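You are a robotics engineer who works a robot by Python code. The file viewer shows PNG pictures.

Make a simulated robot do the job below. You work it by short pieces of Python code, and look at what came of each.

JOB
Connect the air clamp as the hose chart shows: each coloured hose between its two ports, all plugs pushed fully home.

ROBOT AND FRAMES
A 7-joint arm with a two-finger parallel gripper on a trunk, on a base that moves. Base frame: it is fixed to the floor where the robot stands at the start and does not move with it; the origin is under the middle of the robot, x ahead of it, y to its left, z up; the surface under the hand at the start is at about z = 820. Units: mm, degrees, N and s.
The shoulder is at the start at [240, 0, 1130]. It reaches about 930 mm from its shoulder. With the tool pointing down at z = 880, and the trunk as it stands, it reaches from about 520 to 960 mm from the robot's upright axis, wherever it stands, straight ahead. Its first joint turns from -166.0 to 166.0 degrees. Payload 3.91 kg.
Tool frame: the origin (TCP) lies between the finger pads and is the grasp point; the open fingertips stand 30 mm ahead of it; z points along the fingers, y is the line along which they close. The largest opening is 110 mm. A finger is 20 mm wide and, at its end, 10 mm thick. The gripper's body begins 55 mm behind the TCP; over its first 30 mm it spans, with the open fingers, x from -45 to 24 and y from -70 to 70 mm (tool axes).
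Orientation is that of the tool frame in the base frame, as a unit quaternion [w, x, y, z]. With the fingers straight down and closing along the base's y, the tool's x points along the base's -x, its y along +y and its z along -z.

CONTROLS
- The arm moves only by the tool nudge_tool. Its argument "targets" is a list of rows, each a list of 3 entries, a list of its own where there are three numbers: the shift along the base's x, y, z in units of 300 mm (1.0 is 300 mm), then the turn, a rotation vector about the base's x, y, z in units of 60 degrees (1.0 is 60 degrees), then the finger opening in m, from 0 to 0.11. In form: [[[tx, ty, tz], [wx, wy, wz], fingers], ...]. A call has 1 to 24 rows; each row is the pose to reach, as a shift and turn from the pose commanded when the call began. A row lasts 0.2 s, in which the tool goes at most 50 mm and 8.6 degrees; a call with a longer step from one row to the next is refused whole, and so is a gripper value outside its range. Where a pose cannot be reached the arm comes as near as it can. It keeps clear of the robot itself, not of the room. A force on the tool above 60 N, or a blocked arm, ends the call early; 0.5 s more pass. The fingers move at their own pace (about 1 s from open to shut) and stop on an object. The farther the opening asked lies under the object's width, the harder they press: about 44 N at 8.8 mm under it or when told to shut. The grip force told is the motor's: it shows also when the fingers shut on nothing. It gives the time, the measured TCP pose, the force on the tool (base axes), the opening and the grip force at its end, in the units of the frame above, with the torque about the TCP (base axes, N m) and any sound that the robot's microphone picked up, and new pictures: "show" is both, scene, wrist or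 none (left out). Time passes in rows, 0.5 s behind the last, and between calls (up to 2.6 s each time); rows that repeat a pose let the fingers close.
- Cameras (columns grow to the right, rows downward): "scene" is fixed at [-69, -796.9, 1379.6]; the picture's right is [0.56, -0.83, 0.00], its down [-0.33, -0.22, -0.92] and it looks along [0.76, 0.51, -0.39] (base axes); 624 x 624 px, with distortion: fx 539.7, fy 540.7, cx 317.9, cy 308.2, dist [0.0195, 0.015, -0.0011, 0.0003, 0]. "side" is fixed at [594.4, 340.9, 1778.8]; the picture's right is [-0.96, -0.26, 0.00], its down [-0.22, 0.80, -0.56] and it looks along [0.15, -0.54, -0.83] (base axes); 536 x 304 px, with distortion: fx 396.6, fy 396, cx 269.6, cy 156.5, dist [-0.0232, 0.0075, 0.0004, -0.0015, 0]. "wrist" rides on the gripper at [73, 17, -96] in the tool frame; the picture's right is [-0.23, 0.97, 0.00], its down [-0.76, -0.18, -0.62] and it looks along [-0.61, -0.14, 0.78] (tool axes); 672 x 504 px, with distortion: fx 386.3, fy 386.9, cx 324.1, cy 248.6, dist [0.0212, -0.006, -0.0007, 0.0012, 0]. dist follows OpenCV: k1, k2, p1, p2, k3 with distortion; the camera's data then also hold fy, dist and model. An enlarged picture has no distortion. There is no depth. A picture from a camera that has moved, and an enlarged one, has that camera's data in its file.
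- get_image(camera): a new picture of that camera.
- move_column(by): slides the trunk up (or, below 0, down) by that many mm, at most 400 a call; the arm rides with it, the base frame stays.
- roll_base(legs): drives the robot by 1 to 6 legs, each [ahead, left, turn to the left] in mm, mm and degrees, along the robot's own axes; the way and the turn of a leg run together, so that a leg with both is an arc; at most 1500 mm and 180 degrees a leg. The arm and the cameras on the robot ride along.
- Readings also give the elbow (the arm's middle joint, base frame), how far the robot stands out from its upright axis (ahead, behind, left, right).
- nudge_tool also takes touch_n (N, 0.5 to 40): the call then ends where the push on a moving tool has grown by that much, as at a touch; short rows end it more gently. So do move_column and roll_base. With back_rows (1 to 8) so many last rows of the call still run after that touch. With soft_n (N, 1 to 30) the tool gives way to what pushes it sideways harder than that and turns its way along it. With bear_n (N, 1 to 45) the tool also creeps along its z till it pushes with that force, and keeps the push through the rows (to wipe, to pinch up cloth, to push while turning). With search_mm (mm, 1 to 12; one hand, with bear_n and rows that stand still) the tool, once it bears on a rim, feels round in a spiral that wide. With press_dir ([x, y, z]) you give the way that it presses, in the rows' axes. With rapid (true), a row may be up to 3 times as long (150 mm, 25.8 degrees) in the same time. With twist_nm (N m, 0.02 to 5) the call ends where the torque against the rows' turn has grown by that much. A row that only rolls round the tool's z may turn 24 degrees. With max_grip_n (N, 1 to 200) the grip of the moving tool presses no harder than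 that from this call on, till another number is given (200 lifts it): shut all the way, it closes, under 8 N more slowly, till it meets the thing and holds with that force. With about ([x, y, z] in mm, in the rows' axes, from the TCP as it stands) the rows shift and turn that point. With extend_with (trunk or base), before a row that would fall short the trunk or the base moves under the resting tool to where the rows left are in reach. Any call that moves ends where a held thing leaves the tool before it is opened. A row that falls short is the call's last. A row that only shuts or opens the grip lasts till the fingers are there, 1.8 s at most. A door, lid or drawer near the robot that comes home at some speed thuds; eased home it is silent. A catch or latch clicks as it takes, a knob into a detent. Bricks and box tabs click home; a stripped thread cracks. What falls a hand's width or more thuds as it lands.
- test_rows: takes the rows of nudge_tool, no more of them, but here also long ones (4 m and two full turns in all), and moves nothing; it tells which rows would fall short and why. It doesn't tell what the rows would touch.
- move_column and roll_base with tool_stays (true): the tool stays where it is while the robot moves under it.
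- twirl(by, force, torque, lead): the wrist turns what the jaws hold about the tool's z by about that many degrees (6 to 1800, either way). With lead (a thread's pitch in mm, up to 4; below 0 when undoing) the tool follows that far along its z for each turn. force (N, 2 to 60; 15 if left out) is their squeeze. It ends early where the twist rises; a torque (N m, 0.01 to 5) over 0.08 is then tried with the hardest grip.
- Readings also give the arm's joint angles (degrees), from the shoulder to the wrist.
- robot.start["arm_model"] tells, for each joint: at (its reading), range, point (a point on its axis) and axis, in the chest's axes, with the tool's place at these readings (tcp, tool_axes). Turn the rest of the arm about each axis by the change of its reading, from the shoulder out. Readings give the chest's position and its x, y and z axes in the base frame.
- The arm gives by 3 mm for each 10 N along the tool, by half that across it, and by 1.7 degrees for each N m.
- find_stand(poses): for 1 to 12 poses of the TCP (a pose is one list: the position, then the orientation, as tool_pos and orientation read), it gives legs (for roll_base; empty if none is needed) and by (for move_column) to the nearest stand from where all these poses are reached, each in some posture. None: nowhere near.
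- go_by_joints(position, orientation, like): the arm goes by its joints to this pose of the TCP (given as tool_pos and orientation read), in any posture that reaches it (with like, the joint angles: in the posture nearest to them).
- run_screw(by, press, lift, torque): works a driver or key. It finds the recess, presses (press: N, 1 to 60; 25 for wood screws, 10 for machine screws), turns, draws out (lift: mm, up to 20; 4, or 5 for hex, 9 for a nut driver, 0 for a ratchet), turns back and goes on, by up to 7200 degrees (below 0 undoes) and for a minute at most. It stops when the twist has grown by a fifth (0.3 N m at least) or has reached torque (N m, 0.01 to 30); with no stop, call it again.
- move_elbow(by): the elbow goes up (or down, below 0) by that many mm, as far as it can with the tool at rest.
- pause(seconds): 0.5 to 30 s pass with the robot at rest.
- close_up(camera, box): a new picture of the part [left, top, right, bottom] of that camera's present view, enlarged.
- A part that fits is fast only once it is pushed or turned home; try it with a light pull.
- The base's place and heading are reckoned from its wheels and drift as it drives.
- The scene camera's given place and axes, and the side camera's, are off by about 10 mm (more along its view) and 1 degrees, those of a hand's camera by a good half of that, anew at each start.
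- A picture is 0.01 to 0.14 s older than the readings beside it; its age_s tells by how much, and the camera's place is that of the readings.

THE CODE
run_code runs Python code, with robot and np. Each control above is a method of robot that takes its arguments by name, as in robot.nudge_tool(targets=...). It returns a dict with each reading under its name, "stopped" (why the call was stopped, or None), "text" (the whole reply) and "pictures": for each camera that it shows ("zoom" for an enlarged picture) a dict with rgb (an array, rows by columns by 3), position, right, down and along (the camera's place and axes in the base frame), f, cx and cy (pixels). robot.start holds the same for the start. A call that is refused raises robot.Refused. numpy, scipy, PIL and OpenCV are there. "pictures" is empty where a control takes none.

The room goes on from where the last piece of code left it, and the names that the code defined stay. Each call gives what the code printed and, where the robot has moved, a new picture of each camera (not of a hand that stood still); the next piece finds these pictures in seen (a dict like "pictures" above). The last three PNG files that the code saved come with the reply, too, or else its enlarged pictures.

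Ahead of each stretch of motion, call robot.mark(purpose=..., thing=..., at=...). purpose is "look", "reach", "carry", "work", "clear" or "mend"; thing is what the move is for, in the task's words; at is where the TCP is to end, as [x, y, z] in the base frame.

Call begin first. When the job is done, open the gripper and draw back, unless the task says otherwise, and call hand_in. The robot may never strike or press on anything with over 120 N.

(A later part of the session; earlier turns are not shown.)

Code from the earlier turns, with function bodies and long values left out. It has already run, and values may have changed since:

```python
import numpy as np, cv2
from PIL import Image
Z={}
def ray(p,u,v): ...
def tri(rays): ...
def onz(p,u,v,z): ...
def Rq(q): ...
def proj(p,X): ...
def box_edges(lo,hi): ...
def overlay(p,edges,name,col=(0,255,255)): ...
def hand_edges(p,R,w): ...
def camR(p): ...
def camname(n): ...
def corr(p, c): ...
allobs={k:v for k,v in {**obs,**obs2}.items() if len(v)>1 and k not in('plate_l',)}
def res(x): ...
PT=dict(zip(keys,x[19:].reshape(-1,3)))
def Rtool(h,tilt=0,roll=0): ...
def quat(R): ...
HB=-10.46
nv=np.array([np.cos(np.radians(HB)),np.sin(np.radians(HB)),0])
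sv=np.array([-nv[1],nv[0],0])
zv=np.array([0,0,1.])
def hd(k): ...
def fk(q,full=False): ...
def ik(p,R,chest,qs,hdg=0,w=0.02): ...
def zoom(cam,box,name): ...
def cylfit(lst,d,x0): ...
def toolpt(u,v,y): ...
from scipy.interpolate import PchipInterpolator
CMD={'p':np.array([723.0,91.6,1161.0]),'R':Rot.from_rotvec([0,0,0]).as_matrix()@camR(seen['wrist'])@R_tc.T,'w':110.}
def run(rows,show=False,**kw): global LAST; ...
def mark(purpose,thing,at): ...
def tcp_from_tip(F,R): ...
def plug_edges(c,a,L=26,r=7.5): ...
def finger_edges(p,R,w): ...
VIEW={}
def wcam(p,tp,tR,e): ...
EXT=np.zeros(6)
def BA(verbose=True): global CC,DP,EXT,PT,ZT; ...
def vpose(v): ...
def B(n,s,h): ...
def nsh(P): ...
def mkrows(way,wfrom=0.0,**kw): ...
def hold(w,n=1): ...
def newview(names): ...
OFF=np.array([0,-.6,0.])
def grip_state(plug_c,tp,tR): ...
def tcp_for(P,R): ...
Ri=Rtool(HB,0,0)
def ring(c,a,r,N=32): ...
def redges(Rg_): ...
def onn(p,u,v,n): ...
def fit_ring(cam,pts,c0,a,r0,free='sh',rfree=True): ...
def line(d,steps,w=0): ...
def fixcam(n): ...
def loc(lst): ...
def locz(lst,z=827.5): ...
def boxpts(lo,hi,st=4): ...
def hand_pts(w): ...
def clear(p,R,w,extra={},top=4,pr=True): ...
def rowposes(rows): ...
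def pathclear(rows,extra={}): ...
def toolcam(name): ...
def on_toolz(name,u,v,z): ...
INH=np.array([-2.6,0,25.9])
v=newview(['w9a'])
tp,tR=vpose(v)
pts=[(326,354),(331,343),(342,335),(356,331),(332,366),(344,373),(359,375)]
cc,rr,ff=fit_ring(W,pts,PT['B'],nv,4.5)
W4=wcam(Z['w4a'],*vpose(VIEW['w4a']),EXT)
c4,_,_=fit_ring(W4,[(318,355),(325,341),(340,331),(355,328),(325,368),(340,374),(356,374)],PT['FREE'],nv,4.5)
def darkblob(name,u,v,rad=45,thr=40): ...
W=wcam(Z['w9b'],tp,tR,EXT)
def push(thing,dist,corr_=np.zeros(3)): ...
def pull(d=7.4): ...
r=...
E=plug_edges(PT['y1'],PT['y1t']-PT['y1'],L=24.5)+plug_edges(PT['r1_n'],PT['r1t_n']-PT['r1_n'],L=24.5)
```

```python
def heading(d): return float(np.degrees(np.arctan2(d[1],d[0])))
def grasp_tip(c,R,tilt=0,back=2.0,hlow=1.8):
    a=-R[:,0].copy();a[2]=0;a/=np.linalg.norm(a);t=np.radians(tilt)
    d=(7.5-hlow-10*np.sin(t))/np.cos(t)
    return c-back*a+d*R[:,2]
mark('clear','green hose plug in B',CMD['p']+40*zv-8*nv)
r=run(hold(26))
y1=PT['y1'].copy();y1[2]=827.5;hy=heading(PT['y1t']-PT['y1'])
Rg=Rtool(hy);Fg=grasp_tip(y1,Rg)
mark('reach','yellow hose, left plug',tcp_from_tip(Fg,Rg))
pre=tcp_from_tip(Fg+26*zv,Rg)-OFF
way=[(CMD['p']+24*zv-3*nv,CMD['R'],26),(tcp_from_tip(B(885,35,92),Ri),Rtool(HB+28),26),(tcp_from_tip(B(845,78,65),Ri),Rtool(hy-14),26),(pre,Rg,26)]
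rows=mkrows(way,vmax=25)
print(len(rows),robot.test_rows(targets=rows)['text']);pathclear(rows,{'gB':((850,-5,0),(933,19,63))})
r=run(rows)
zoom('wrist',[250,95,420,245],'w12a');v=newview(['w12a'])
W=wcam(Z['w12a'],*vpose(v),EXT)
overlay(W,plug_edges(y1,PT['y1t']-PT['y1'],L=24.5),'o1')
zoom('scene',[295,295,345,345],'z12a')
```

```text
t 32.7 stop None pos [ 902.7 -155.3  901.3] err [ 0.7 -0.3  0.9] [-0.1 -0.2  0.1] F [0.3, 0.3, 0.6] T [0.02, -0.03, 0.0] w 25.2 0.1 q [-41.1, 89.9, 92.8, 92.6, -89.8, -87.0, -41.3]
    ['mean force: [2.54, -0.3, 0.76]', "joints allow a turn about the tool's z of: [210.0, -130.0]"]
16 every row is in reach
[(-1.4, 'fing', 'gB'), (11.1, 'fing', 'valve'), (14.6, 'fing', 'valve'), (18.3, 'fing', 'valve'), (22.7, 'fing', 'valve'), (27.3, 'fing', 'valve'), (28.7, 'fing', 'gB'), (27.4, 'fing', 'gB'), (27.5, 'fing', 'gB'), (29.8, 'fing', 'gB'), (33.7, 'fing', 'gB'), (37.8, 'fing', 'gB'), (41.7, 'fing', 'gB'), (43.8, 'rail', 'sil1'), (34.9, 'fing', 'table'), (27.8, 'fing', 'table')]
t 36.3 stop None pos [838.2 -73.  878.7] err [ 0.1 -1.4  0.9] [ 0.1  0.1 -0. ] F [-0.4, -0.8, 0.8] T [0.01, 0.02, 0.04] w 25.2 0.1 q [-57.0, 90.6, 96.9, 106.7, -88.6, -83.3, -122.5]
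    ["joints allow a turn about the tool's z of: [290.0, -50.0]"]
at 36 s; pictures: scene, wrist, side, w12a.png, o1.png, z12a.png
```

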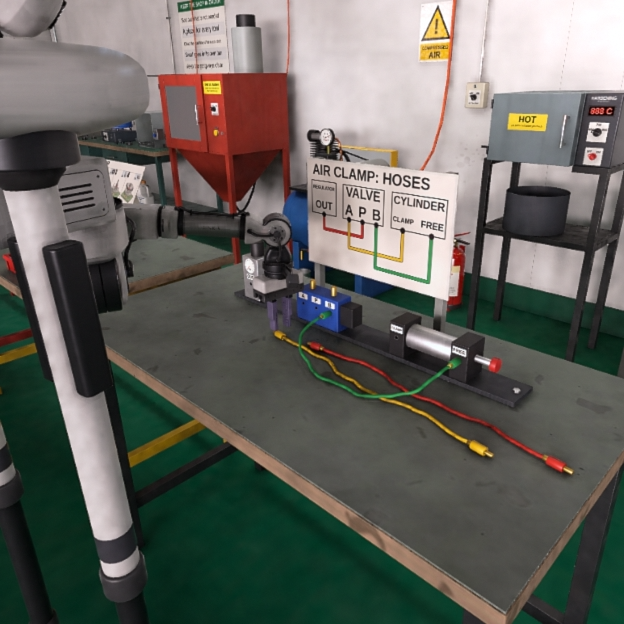

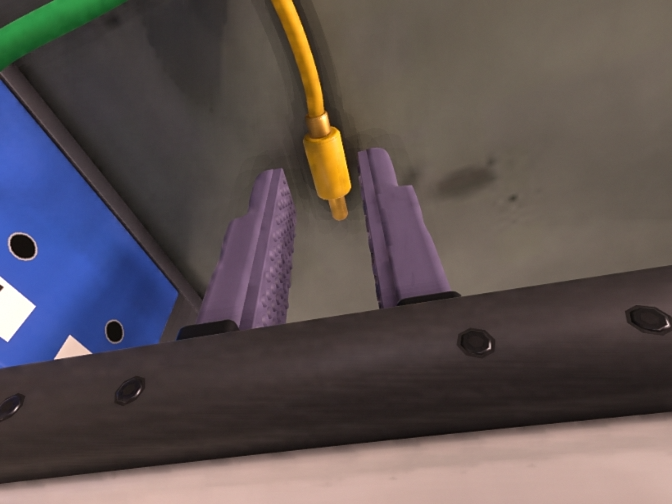

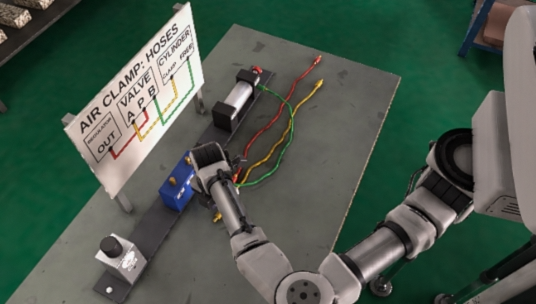

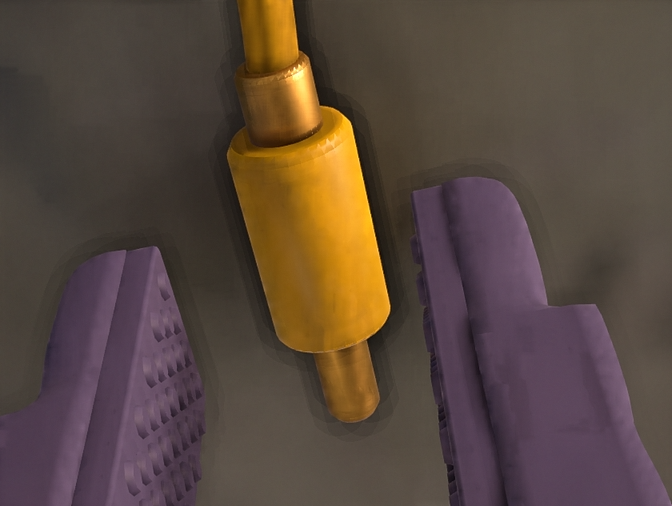

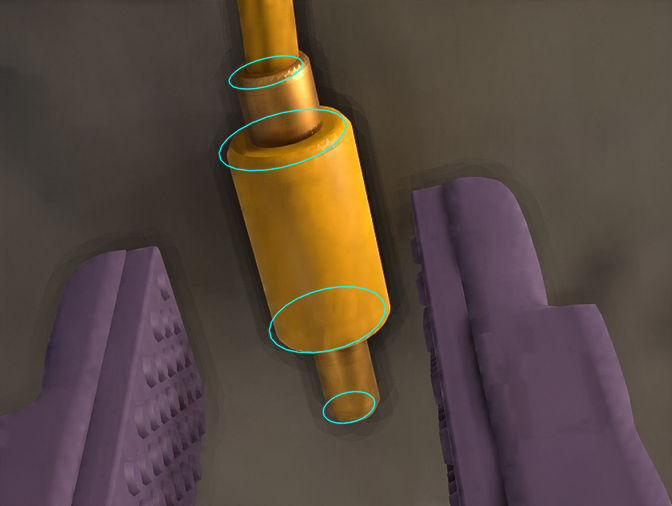

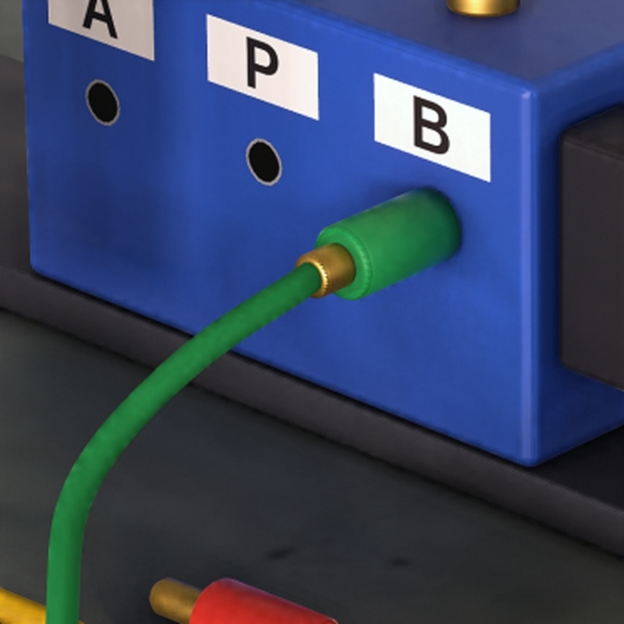

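```python
def descend_grip(Fg,Rg,name):
    rows=mkrows([(tcp_from_tip(Fg,Rg)-OFF,Rg,CMD['w'])],vmax=5,ease=False)
    r=run(rows,touch_n=4)
    if r['stopped']: return r,None
    r=run(hold(0))
    zoom('wrist',[255,125,425,265],name);return r,newview([name])
y1=y1+0.7*Rg[:,1]+0.2*Rg[:,0]
Fg=grasp_tip(y1,Rg)
r,v=descend_grip(Fg,Rg,'w13a')
tp,tR=vpose(v);INH=grip_state(y1,tp,tR);print(INH)
overlay(toolcam('w13a'),[(R_@a,R_@b) for R_ in [np.eye(3)] for a,b in []]+[(tR.T@(a-tp),tR.T@(b-tp)) for a,b in plug_edges(tp+tR@INH,-tR[:,0],L=24.5)],'o1')
```

```text
t 38.0 stop None pos [836.7 -70.9 852.5] err [-0.7  0.6  0.7] [ 0.1 -0.1 -0.2] F [1.2, -0.2, -0.4] T [-0.05, 0.03, 0.02] w 25.2 0.0 q [-56.8, 89.7, 99.5, 106.4, -87.0, -81.1, -122.6]
    ["joints allow a turn about the tool's z of: [290.0, -50.0]"]
t 39.0 stop None pos [837.  -71.  852.3] err [-0.4  0.5  0.5] [ 0.1 -0.1 -0.2] F [0.4, -0.7, 0.3] T [0.0, 0.01, -0.04] w 13.5 44.5 q [-56.8, 89.7, 99.5, 106.4, -87.0, -81.1, -122.5]
    ['mean force: [0.03, -0.14, 0.02]', "joints allow a turn about the tool's z of: [290.0, -50.0]"]
[-2.   0.  24.3]
at 39 s; pictures: scene, wrist, side, w13a.png, o1.png
```

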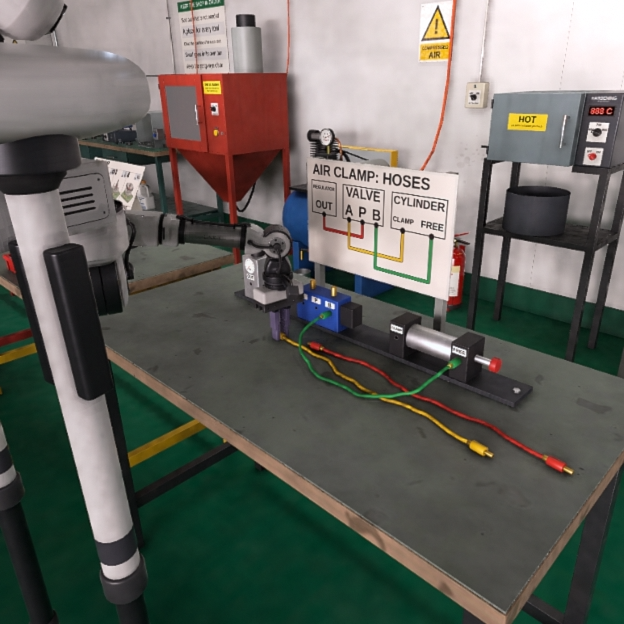

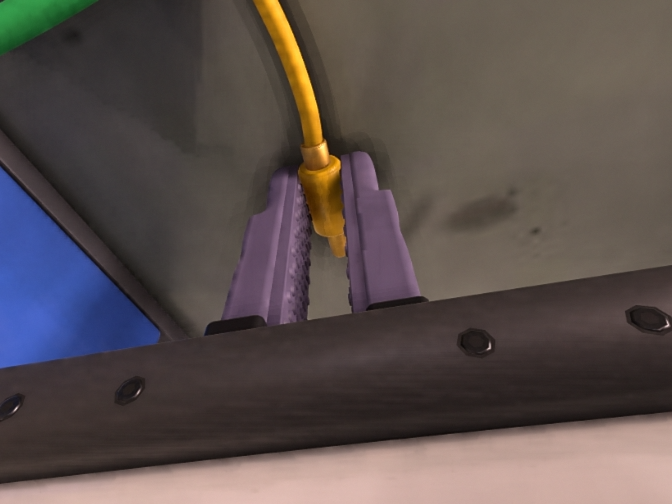

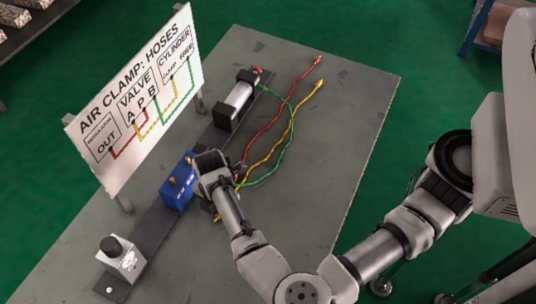

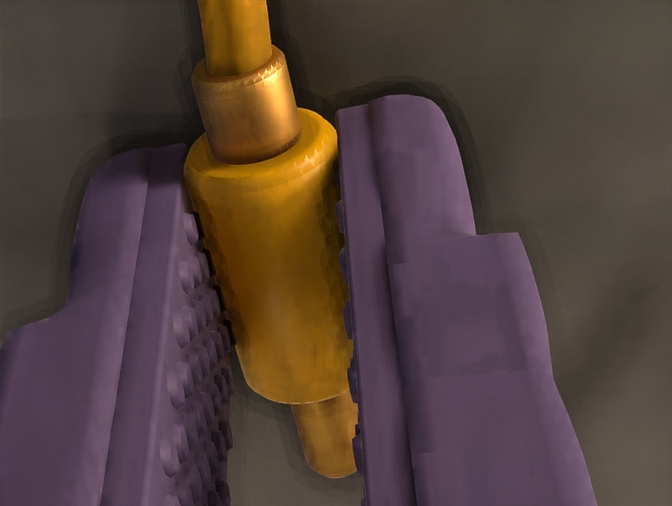

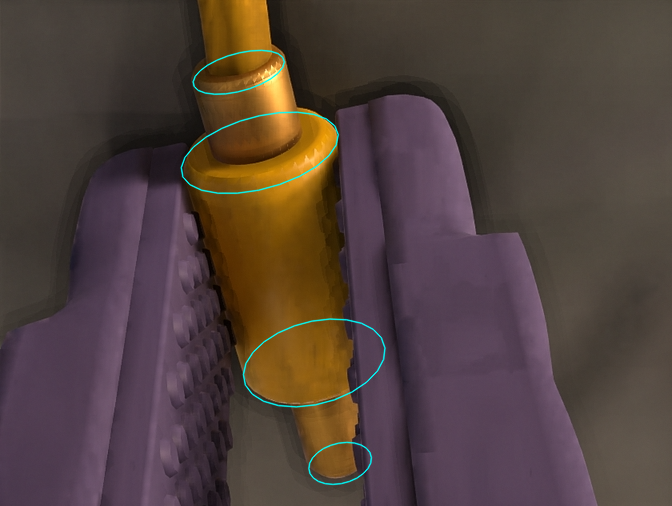

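```python
INH=np.array([-2.0,0,24.5])
port=PT['A'];pn=nsh(port);print(pn)
mark('carry','yellow hose, left plug to A',tcp_for(port-12*nv,Ri))
Ra=Rtool(hy-12);Rb=Rtool(HB+25)
way=[(tcp_for(B(841,86,28),Ra),Ra,0),(tcp_for(B(870,99,54),Rb),Rb,0),(tcp_for(B(895.5,pn[1]+.2,54.5),Ri),Ri,0)]
rows=mkrows(way,vmax=16,wmax=7.2)
print(len(rows),robot.test_rows(targets=rows)['text']);pathclear(rows)
r=run(rows)
def preview(wn,sn,sbox,port):
    zoom('wrist',[255,160,425,320],wn);zoom('scene',sbox,sn)
    v=newview([wn]);tp,tR=vpose(v);W=wcam(Z[wn],tp,tR,EXT)
    a=-tR[:,0].copy();a=a-zv*(a@zv)
    E=plug_edges(tp+tR@INH,a,L=24.5)+redges(ring(port,nv,4.4))
    overlay(W,E,'o1');overlay(fixcam(sn),E,'o2');Image.fromarray(Z[wn]['rgb']).save('o3.png')
    print('plug',nsh(tp+tR@INH),'port',nsh(port));return v,W
v,W=preview('w14a','z14a',[270,280,330,340],port)
```

```text
[932.8 100.2  54.6]
12 every row is in reach
[(9.0, 'fing', 'table'), (20.7, 'fing', 'table'), (28.3, 'fing', 'table'), (34.6, 'rail', 'valve'), (39.2, 'rail', 'valve'), (43.1, 'rail', 'valve'), (45.5, 'rail', 'sil2'), (44.9, 'rail', 'sil2'), (41.1, 'cover', 'sil1'), (35.7, 'fing', 'valve'), (31.2, 'fing', 'valve'), (29.0, 'fing', 'valve')]
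t 41.9 stop None pos [897.4 -64.4 898.1] err [ 0.5 -1.5 -0.9] [ 0.1 -0.5  0. ] F [0.4, 0.4, -1.5] T [0.0, 0.0, 0.02] w 13.5 44.4 q [-51.4, 92.4, 94.9, 94.4, -91.6, -84.6, -32.4]
    ["joints allow a turn about the tool's z of: [200.0, -140.0]"]
plug [895.6 100.4  54.5] port [932.8 100.2  54.6]
at 42 s; pictures: scene, wrist, side, o1.png, o2.png, o3.png
```

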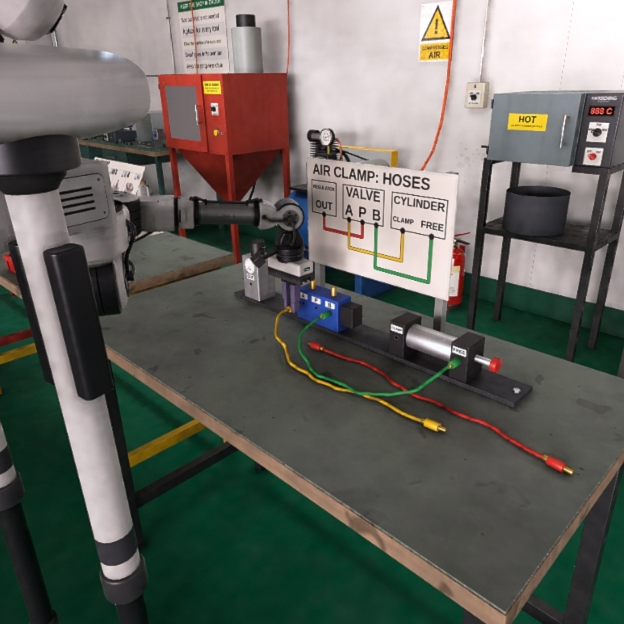

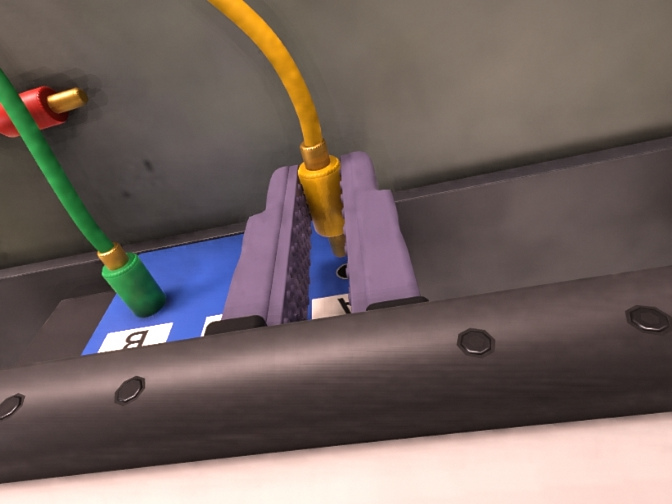

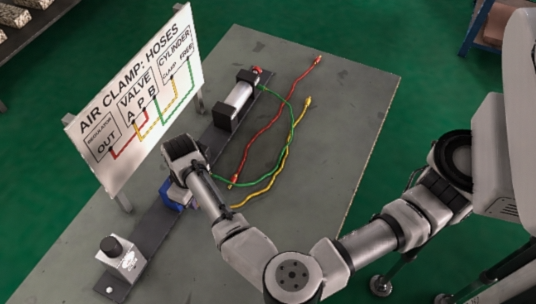

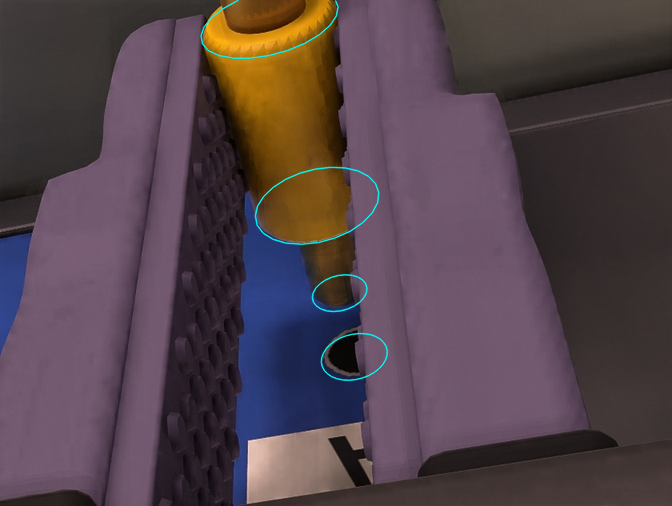

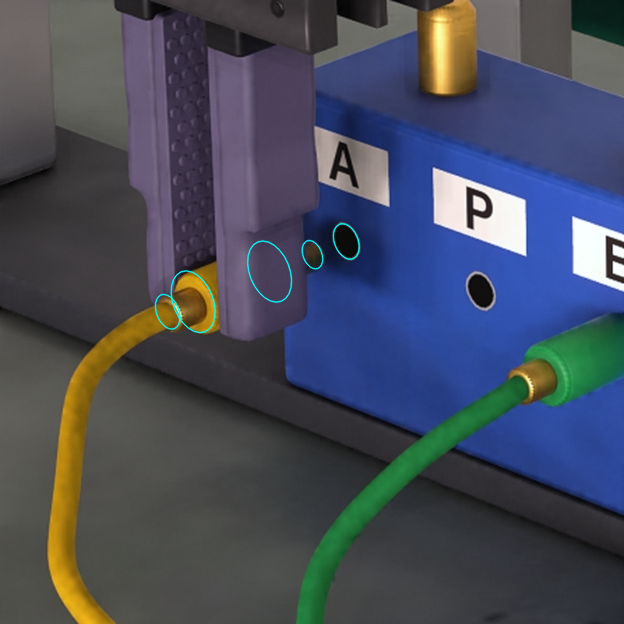

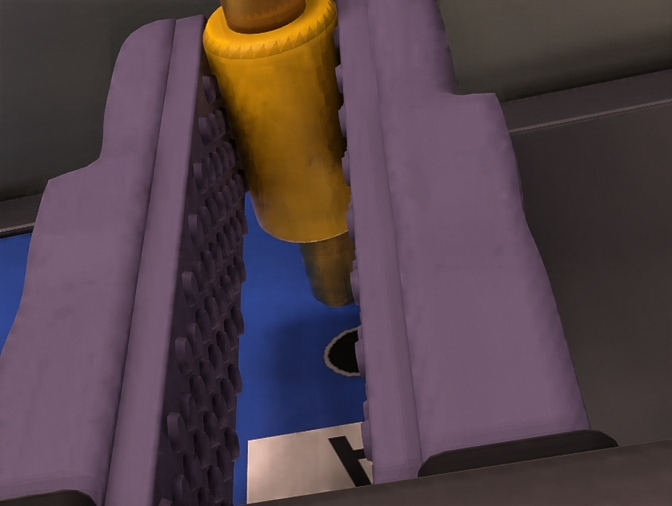

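```python
r=push('yellow hose, push plug into A',24.6,0.2*sv)
if 'snap' in r['text'] and not r['stopped']:
    r=pull(8.4)
zoom('scene',[270,300,370,400],'z15a');zoom('side',[190,135,290,215],'s15a');zoom('scene',[385,380,465,460],'z15b')
```

```text
t 44.0 stop None pos [921.5 -68.5 899.4] err [-4.3 -0.5  0.4] [0.3 0.7 0.2] F [-16.7, 2.8, 0.9] T [0.04, 0.33, 0.05] w 13.5 44.5 q [-47.2, 91.7, 94.5, 87.2, -92.1, -86.2, -29.7]
    ["joints allow a turn about the tool's z of: [200.0, -140.0]", 'heard: snap']
went [25.2 -1.   0.4] F n,s,z -16.93081491324846 -0.27839966473296857 0.9
t 44.9 stop None pos [920.2 -67.9 899.3] err [ 2.6 -1.4  0.3] [ 0.1 -0.7  0.2] F [6.4, -1.0, -1.7] T [-0.02, -0.15, 0.03] w 13.4 44.1 q [-48.2, 91.6, 94.2, 88.9, -91.1, -85.3, -30.4]
    ['mean force: [6.28, -0.3, -1.2]', "joints allow a turn about the tool's z of: [200.0, -140.0]"]
pull F n,s,z 6.230102995796123 0.8451134017232123 -1.2
at 45 s; pictures: scene, wrist, side, z15a.png, s15a.png, z15b.png
```

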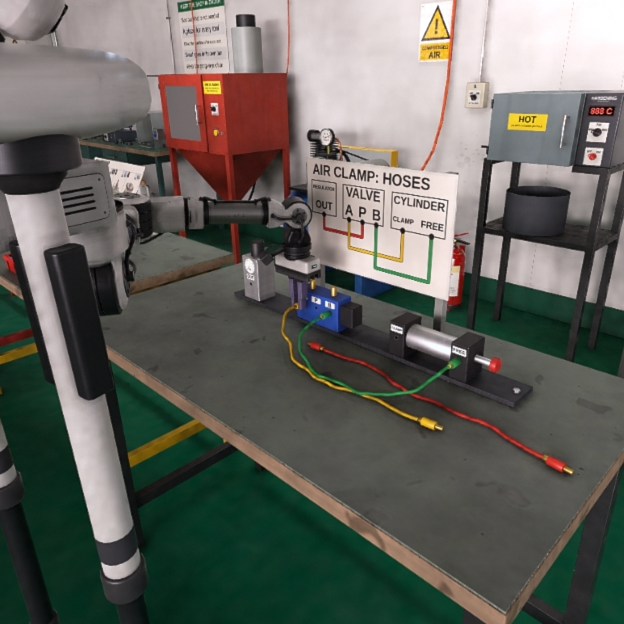

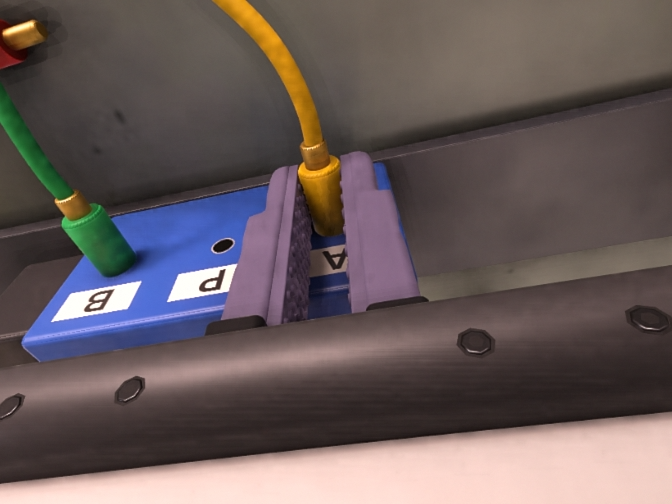

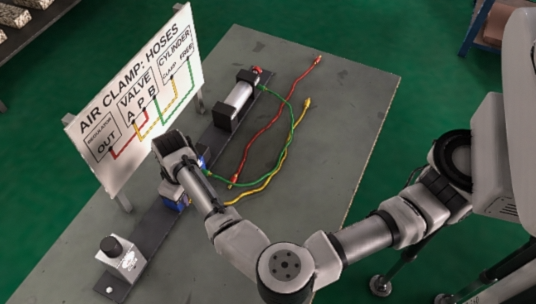

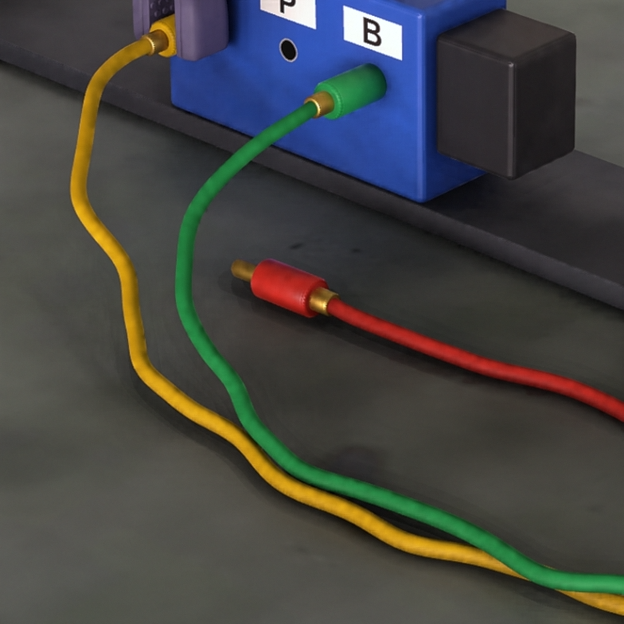

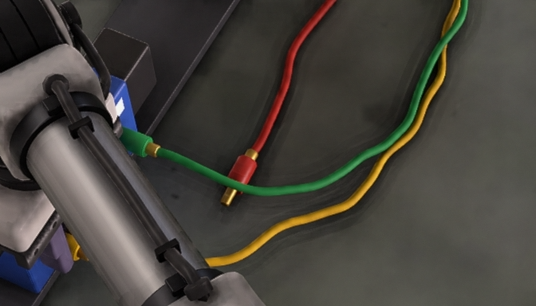

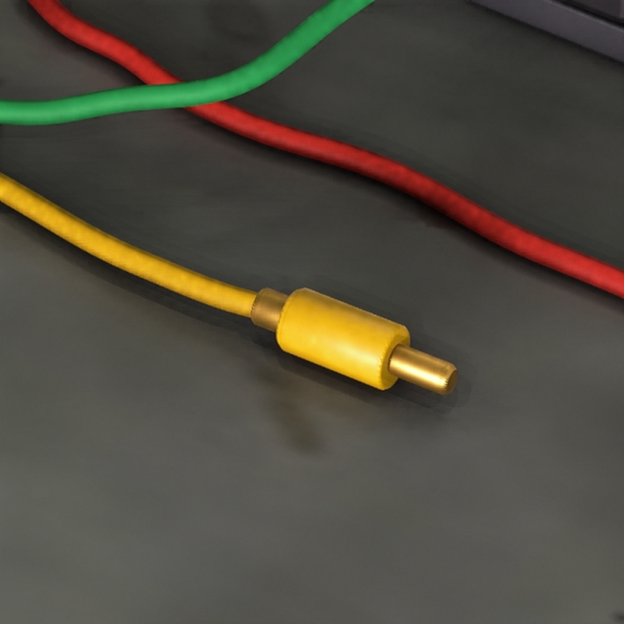

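```python
def dens(pl,n=400):
    pl=np.array(pl,float);u=np.r_[0,np.cumsum(np.linalg.norm(np.diff(pl,axis=0),axis=1))]
    return PchipInterpolator(u,pl)(np.linspace(0,u[-1],n))
def trace(n1,pl1,n2,pl2):
    c1,c2=fixcam(n1),fixcam(n2);R2=[ray(c2,*p) for p in dens(pl2)];out=[]
    for p in pl1:
        r1_=ray(c1,*p);best=None
        for r2_ in R2:
            X,e=tri([r1_,r2_]);h=X[2]-820
            if -3<h<70 and (best is None or e[0]<best[1]): best=(X,e[0])
        out.append(best[0]);print(nsh(best[0]),round(best[1],1))
    return np.array(out)
GH=trace('z15a',[(310,107),(270,135),(230,168),(200,205),(185,260),(184,310),(200,345),(230,380),(247,425)],'s15a',[(160,152),(200,168),(240,186),(270,191),(310,187),(345,171),(385,145),(408,122),(420,85)])
for nm,l in (('r1',[('z15a',289,287),('s15a',241,172)]),('r1t',[('z15a',238,268),('s15a',227,201)]),('r1f',[('z15a',328,303),('s15a',253,151)])):
    X,e=loc(l);print(nm,nsh(X),np.array(e),nsh(locz(l)));PT[nm+'_n']=locz(l)
print(heading(PT['r1t_n']-PT['r1f_n'])-HB)
```

```text
[897.5   9.4  55.5] 0.3
[874.6   7.5  52.4] 0.0
[852.4   6.1  47.1] 0.0
[832.6   1.6  40.7] 0.0
[811.2 -12.5  31.2] 0.0
[756.  -70.2  52.6] 0.0
[778.1 -53.9  25. ] 0.0
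[759.1 -88.   31.7] 0.0
[779.9 -74.4   1.1] 0.2
r1 [853.8 -22.7   8.5] [0.8 0.8] [854.5 -22.6   7.5]
r1t [852.1   2.4   8. ] [0.3 0.3] [852.4   2.5   7.5]
r1f [854.2 -42.1   8.7] [0.9 0.9] [855.  -42.    7.5]
93.2945646289254
at 45 s; pictures: none, as the robot has not moved
```

```python
r1=PT['r1_n'].copy();hr=heading(PT['r1t_n']-PT['r1f_n'])
GB={'gB':((900,3,47),(933,19,63)),'gh1':((845,2,43),(900,13,59)),'gh2':((825,-5,35),(845,9,50)),'gh3':((800,-25,22),(825,0,42))}
for tilt in (15,20,25,30):
    R=Rtool(hr,tilt);F=grasp_tip(r1,R,tilt,back=1.5,hlow=1.3);p=tcp_from_tip(F,R);inh=R.T@(r1-p)
    print(tilt,inh);clear(p,R,26,GB)
    R=Rtool(HB,tilt);clear(PT['OUT']-12.3*nv-R@inh,R,13.4)
```

```text
15 [-1.4  0.  26.6]
[(1.3, 'fing', 'table'), (1.4, 'fing', 'gh3'), (12.2, 'rail', 'sol'), (12.8, 'rail', 'valve')]
[(3.2, 'fing', 'reg'), (4.2, 'cover', 'knob'), (13.2, 'fing', 'knob'), (18.0, 'rail', 'reg')]
20 [-1.4  0.  27.6]
[(1.3, 'fing', 'table'), (1.5, 'fing', 'gh3'), (12.1, 'rail', 'sol'), (18.1, 'fing', 'gh2')]
[(3.4, 'fing', 'reg'), (13.3, 'cover', 'knob'), (13.4, 'fing', 'knob'), (23.9, 'cover', 'reg')]
25 [-1.4  0.  28.5]
[(1.3, 'fing', 'table'), (2.4, 'fing', 'gh3'), (12.2, 'rail', 'sol'), (19.7, 'fing', 'gh2')]
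[(3.8, 'fing', 'reg'), (13.8, 'fing', 'knob'), (22.7, 'cover', 'knob'), (28.3, 'cover', 'reg')]
30 [-1.3  0.  29.4]
[(1.3, 'fing', 'table'), (4.8, 'fing', 'gh3'), (12.6, 'rail', 'sol'), (21.0, 'fing', 'gh2')]
[(4.4, 'fing', 'reg'), (14.4, 'fing', 'knob'), (32.1, 'cover', 'knob'), (34.0, 'cover', 'reg')]
at 45 s; pictures: none, as the robot has not moved
```

```python
TILT=22
mark('clear','yellow hose plug in A',CMD['p']+40*zv-8*nv)
r=run(hold(26))
Rg=Rtool(hr,TILT);Fg=grasp_tip(r1,Rg,TILT,back=1.5,hlow=1.3)
mark('reach','red hose, left plug',tcp_from_tip(Fg,Rg))
pre=tcp_from_tip(Fg-28*Rg[:,2],Rg)-OFF
Ra=Rtool(HB+28,6);Rb=Rtool(hr-22,17)
way=[(CMD['p']+24*zv-3*nv,CMD['R'],26),(tcp_from_tip(B(885,50,98),Ra),Ra,26),(tcp_from_tip(B(858,-42,80),Rb),Rb,26),(pre,Rg,26)]
rows=mkrows(way,vmax=25)
t=robot.test_rows(targets=rows)['text'];print(len(rows),t);pathclear(rows,GB)
if t.startswith('every'):
    r=run(rows)
    zoom('wrist',[250,95,420,245],'w16a');v=newview(['w16a'])
    W=wcam(Z['w16a'],*vpose(v),EXT)
    overlay(W,plug_edges(r1,PT['r1t_n']-PT['r1f_n'],L=24.5),'o1')
    zoom('scene',[275,285,345,365],'z16a')
```

```text
t 46.1 stop None pos [919.6 -66.9 899.6] err [ 2.  -0.4  0.6] [ 0.1 -0.7  0.2] F [0.7, 0.0, 0.7] T [-0.01, -0.01, -0.01] w 26.4 0.0 q [-48.2, 91.5, 94.2, 88.8, -91.1, -85.3, -30.3]
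    ['mean force: [0.24, -0.54, -0.74]', "joints allow a turn about the tool's z of: [200.0, -140.0]"]
18 every row is in reach
[(8.9, 'fing', 'valve'), (12.0, 'fing', 'valve'), (15.6, 'fing', 'valve'), (19.8, 'fing', 'valve'), (24.9, 'fing', 'valve'), (29.6, 'fing', 'valve'), (32.7, 'fing', 'valve'), (35.4, 'fing', 'gB'), (34.7, 'fing', 'gh1'), (32.5, 'fing', 'gh1'), (34.0, 'fing', 'gh1'), (36.0, 'fing', 'gh1'), (38.1, 'fing', 'gh1'), (36.3, 'fing', 'gh1'), (29.3, 'fing', 'gh3'), (16.6, 'fing', 'gh3'), (7.9, 'fing', 'gh3'), (6.9, 'fing', 'gh3')]
t 50.1 stop None pos [ 832.  -199.3  880.6] err [-1.4 -0.5  1.8] [0.2 0.  0.2] F [0.8, 0.3, 0.2] T [-0.01, 0.0, 0.02] w 26.4 0.0 q [-30.3, 96.0, 103.0, 103.5, -83.8, -96.2, -155.8]
    ["joints allow a turn about the tool's z of: [320.0, -20.0]"]
at 50 s; pictures: scene, wrist, side, w16a.png, o1.png, z16a.png
```

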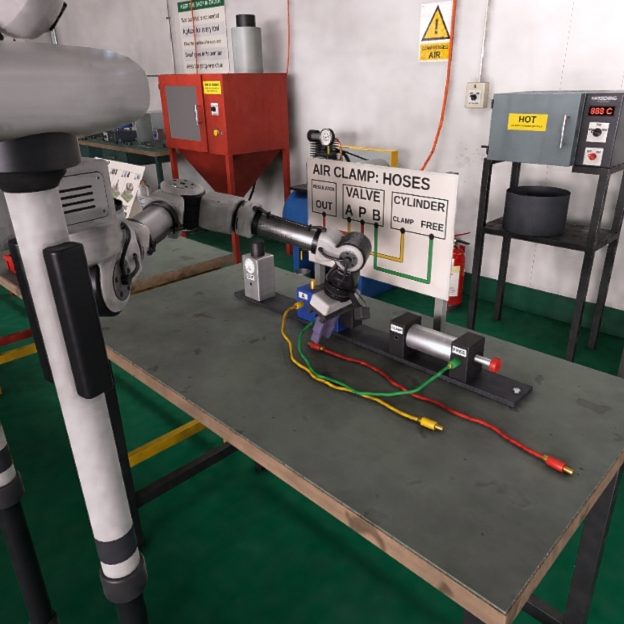

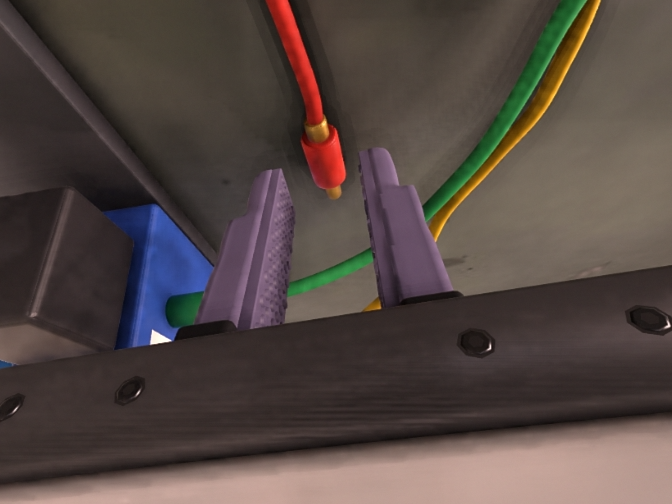

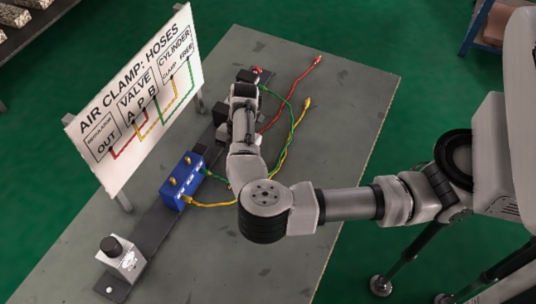

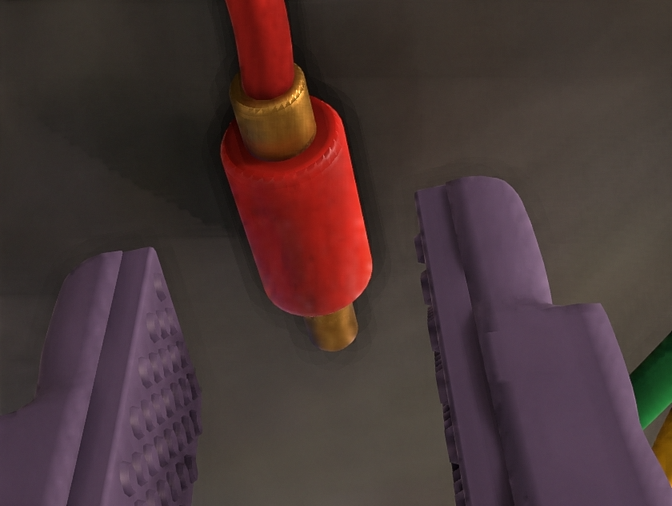

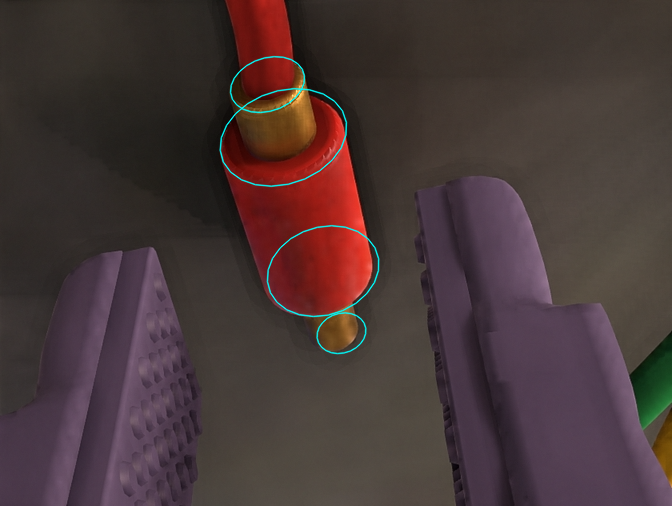

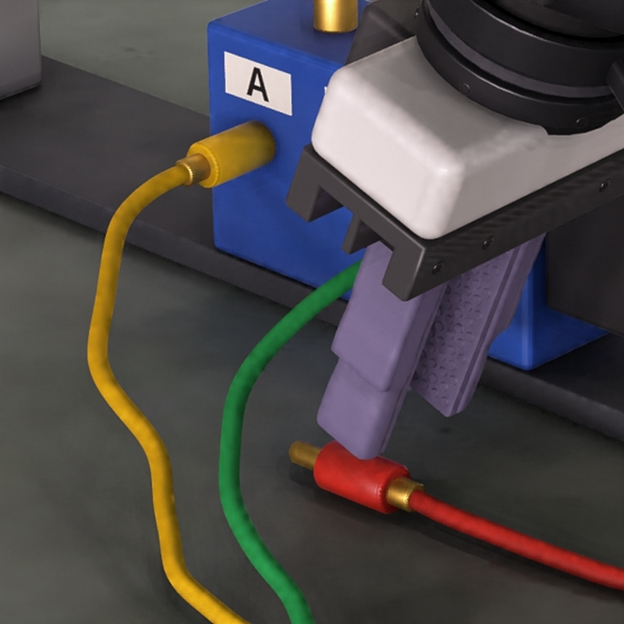

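```python
a=np.array([np.cos(np.radians(hr)),np.sin(np.radians(hr)),0])
r1=r1+0.3*a-0.3*Rg[:,1]
Fg=grasp_tip(r1,Rg,TILT,back=1.3,hlow=1.1)
r,v=descend_grip(Fg,Rg,'w17a')
if v is not None:
    tp,tR=vpose(v);INH=grip_state(r1,tp,tR);print(INH)
    overlay(wcam(Z['w17a'],tp,tR,EXT),plug_edges(tp+tR@INH,a,L=24.5),'o1')
    zoom('scene',[295,325,340,370],'z17a')
```

```text
t 51.7 stop None pos [ 835.  -188.   852.1] err [-0.1 -0.1 -0.6] [0.2 0.  0.2] F [0.0, -0.3, 0.6] T [0.0, -0.03, 0.02] w 26.4 0.0 q [-31.3, 93.9, 105.1, 103.1, -80.9, -94.5, -155.1]
    ["joints allow a turn about the tool's z of: [320.0, -20.0]"]
t 52.5 stop None pos [ 834.5 -188.3  852.2] err [-0.6 -0.4 -0.5] [0.2 0.  0.2] F [0.2, 0.4, 0.5] T [0.02, 0.0, 0.03] w 13.2 44.4 q [-31.3, 93.8, 105.1, 103.2, -80.9, -94.6, -155.2]
    ['mean force: [-0.02, 0.02, 0.39]', "joints allow a turn about the tool's z of: [320.0, -20.0]"]
[-1.2  0.  27.6]
at 53 s; pictures: scene, wrist, side, w17a.png, o1.png, z17a.png
```

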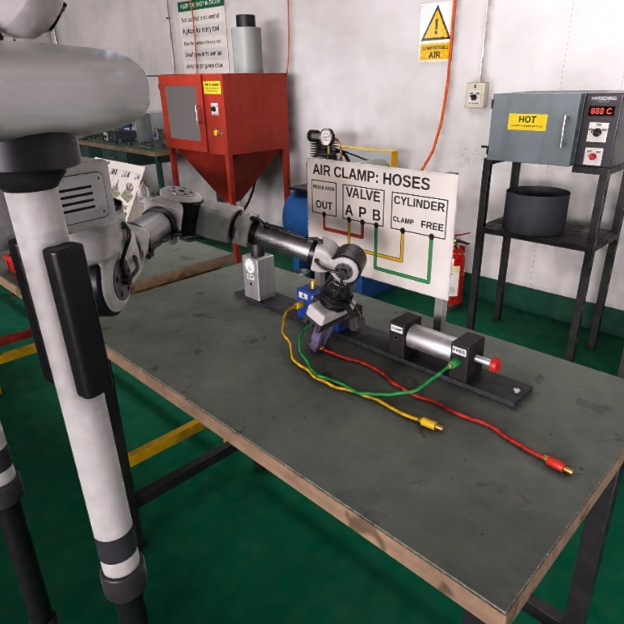

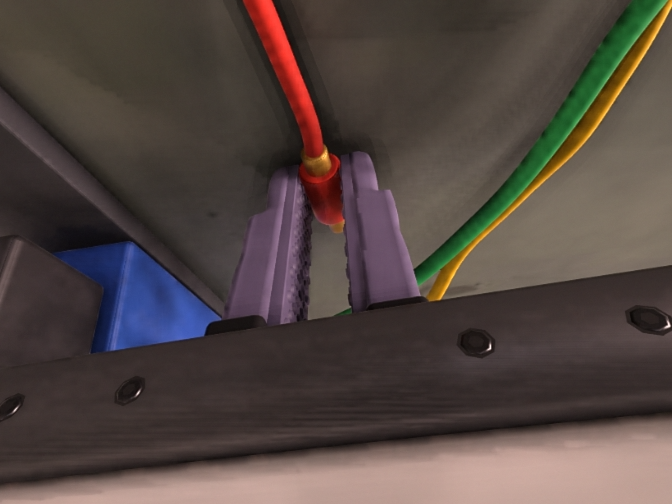

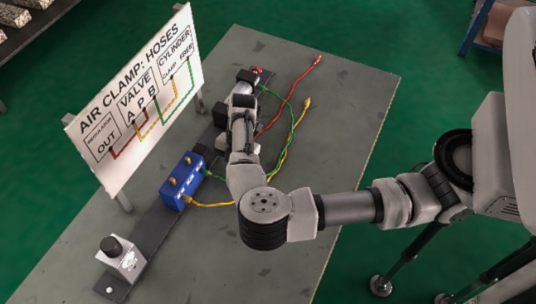

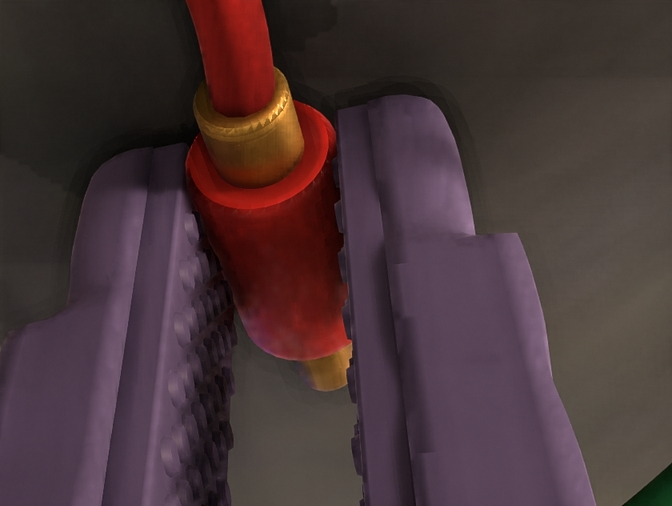

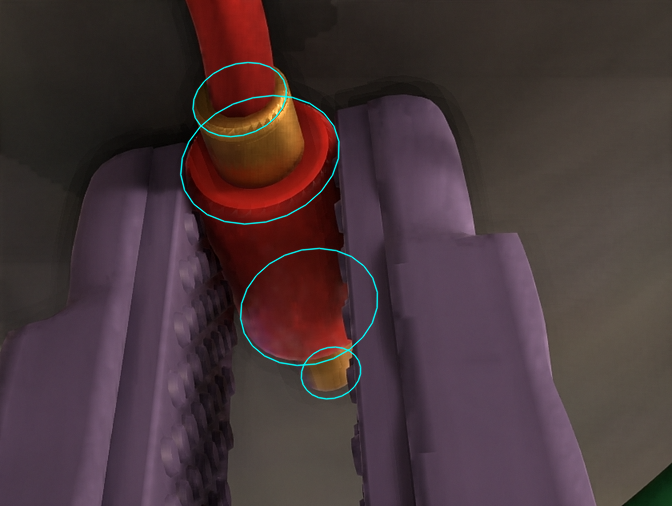

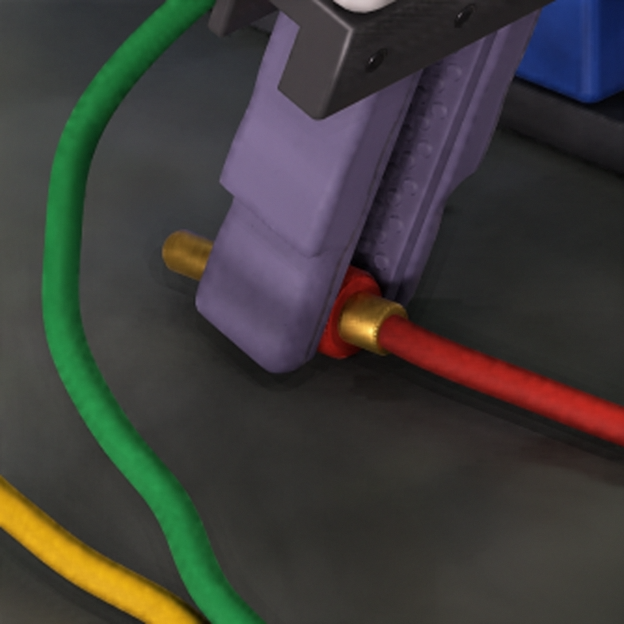

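```python
INH=np.array([-1.2,0,27.8])
Rio=Rtool(HB,TILT)
port=PT['OUT'];pn=nsh(port);print(pn)
mark('carry','red hose, left plug to OUT',tcp_for(port-12*nv,Rio))
def wp(n,s,h,hdg,tilt=None):
    R=Rtool(HB+hdg,TILT if tilt is None else tilt);return (tcp_for(B(n,s,h),R),R,0)
way=[wp(854,-40,48,92),wp(852,-28,92,88),wp(848,90,105,66),wp(850,225,84,32),wp(868,298,60,6),wp(895,pn[1],54.4,0)]
rows=mkrows(way,vmax=30,wmax=7)
t=robot.test_rows(targets=rows)['text'];print(len(rows),t);pathclear(rows,GB)
if t.startswith('every'):
    r=run(rows)
    v,W=preview('w18a','z18a',[220,255,280,315],port)
```

```text
[933.  304.7  54.3]
19 every row is in reach
[(11.5, 'fing', 'gh3'), (14.6, 'fing', 'gh3'), (32.7, 'fing', 'gh2'), (39.9, 'fing', 'gh1'), (37.0, 'fing', 'gh1'), (36.7, 'fing', 'gh1'), (49.6, 'fing', 'gh1'), (69.4, 'fing', 'valve'), (69.5, 'fing', 'valve'), (70.5, 'fing', 'valve'), (79.0, 'fing', 'valve'), (84.1, 'fing', 'table'), (78.7, 'fing', 'table'), (73.3, 'fing', 'table'), (67.1, 'fing', 'table'), (60.5, 'fing', 'table'), (54.3, 'fing', 'table'), (39.7, 'fing', 'reg'), (29.0, 'fing', 'reg')]
t 56.7 stop None pos [923.2 139.1 899.4] err [-0.9 -0.8 -0.3] [-0.  -0.2  0.3] F [-0.3, -0.4, -1.2] T [-0.01, -0.02, 0.04] w 13.0 44.3 q [-72.8, 91.9, 97.2, 90.5, -88.8, -60.8, -8.3]
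    ["joints allow a turn about the tool's z of: [180.0, -160.0]"]
plug [895.  304.8  54.4] port [933.  304.7  54.3]
at 57 s; pictures: scene, wrist, side, o1.png, o2.png, o3.png
```

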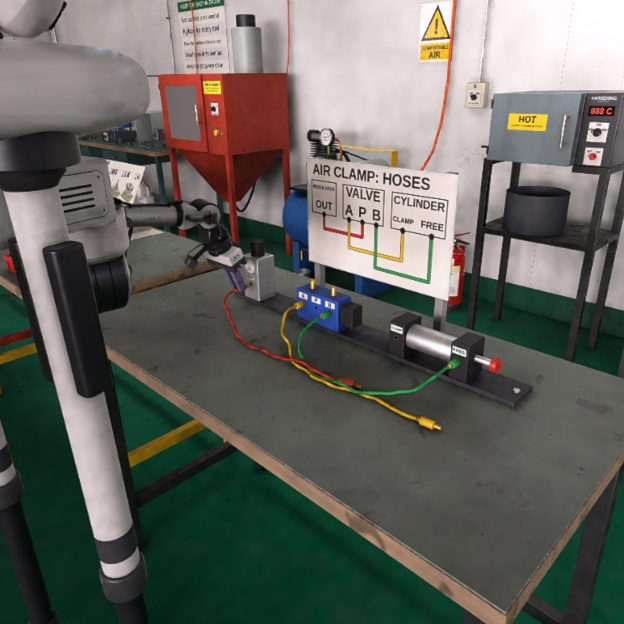

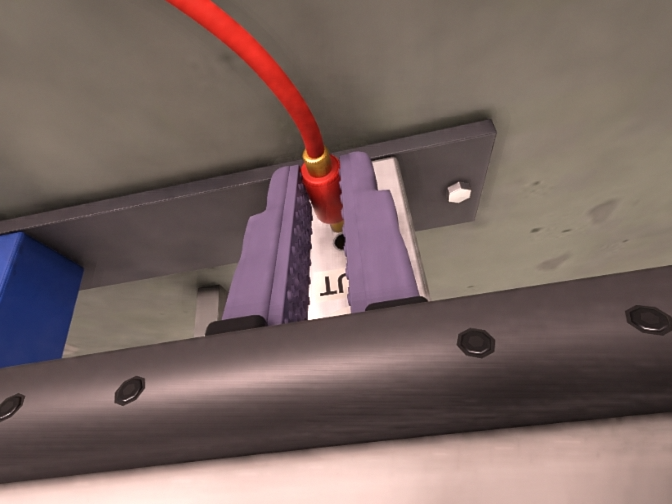

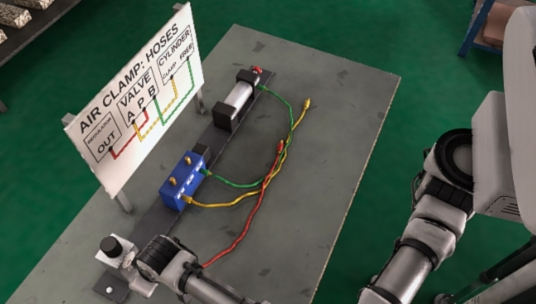

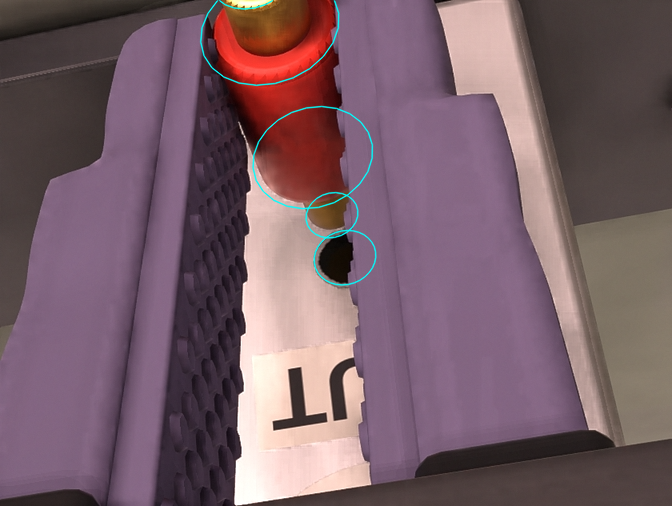

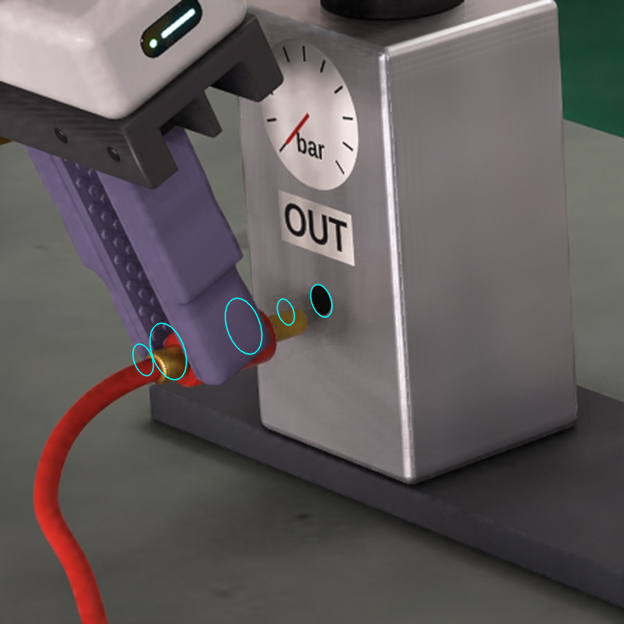

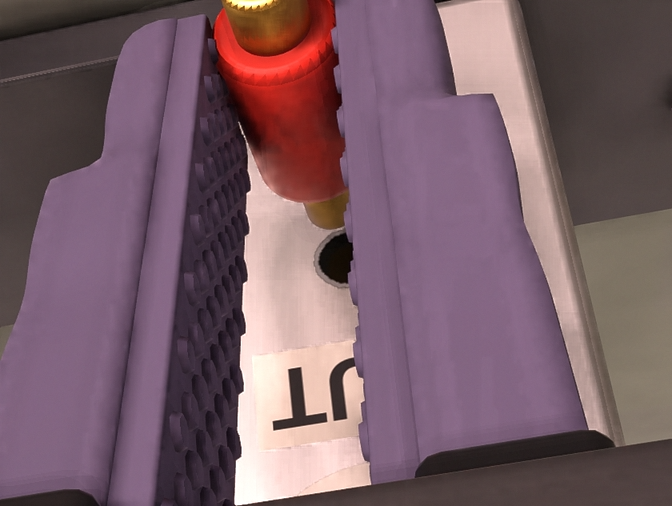

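```python
zoom('scene',[228,274,258,304],'z18b');zoom('wrist',[255,125,425,265],'w18b');VIEW['w18b']=v
im=np.hstack([Z['w17a']['rgb'][:,120:430],Z['w18b']['rgb'][:,120:430]]);Image.fromarray(im).save('o1.png')
```

```text
at 57 s; pictures: z18b.png, w18b.png, o1.png
```

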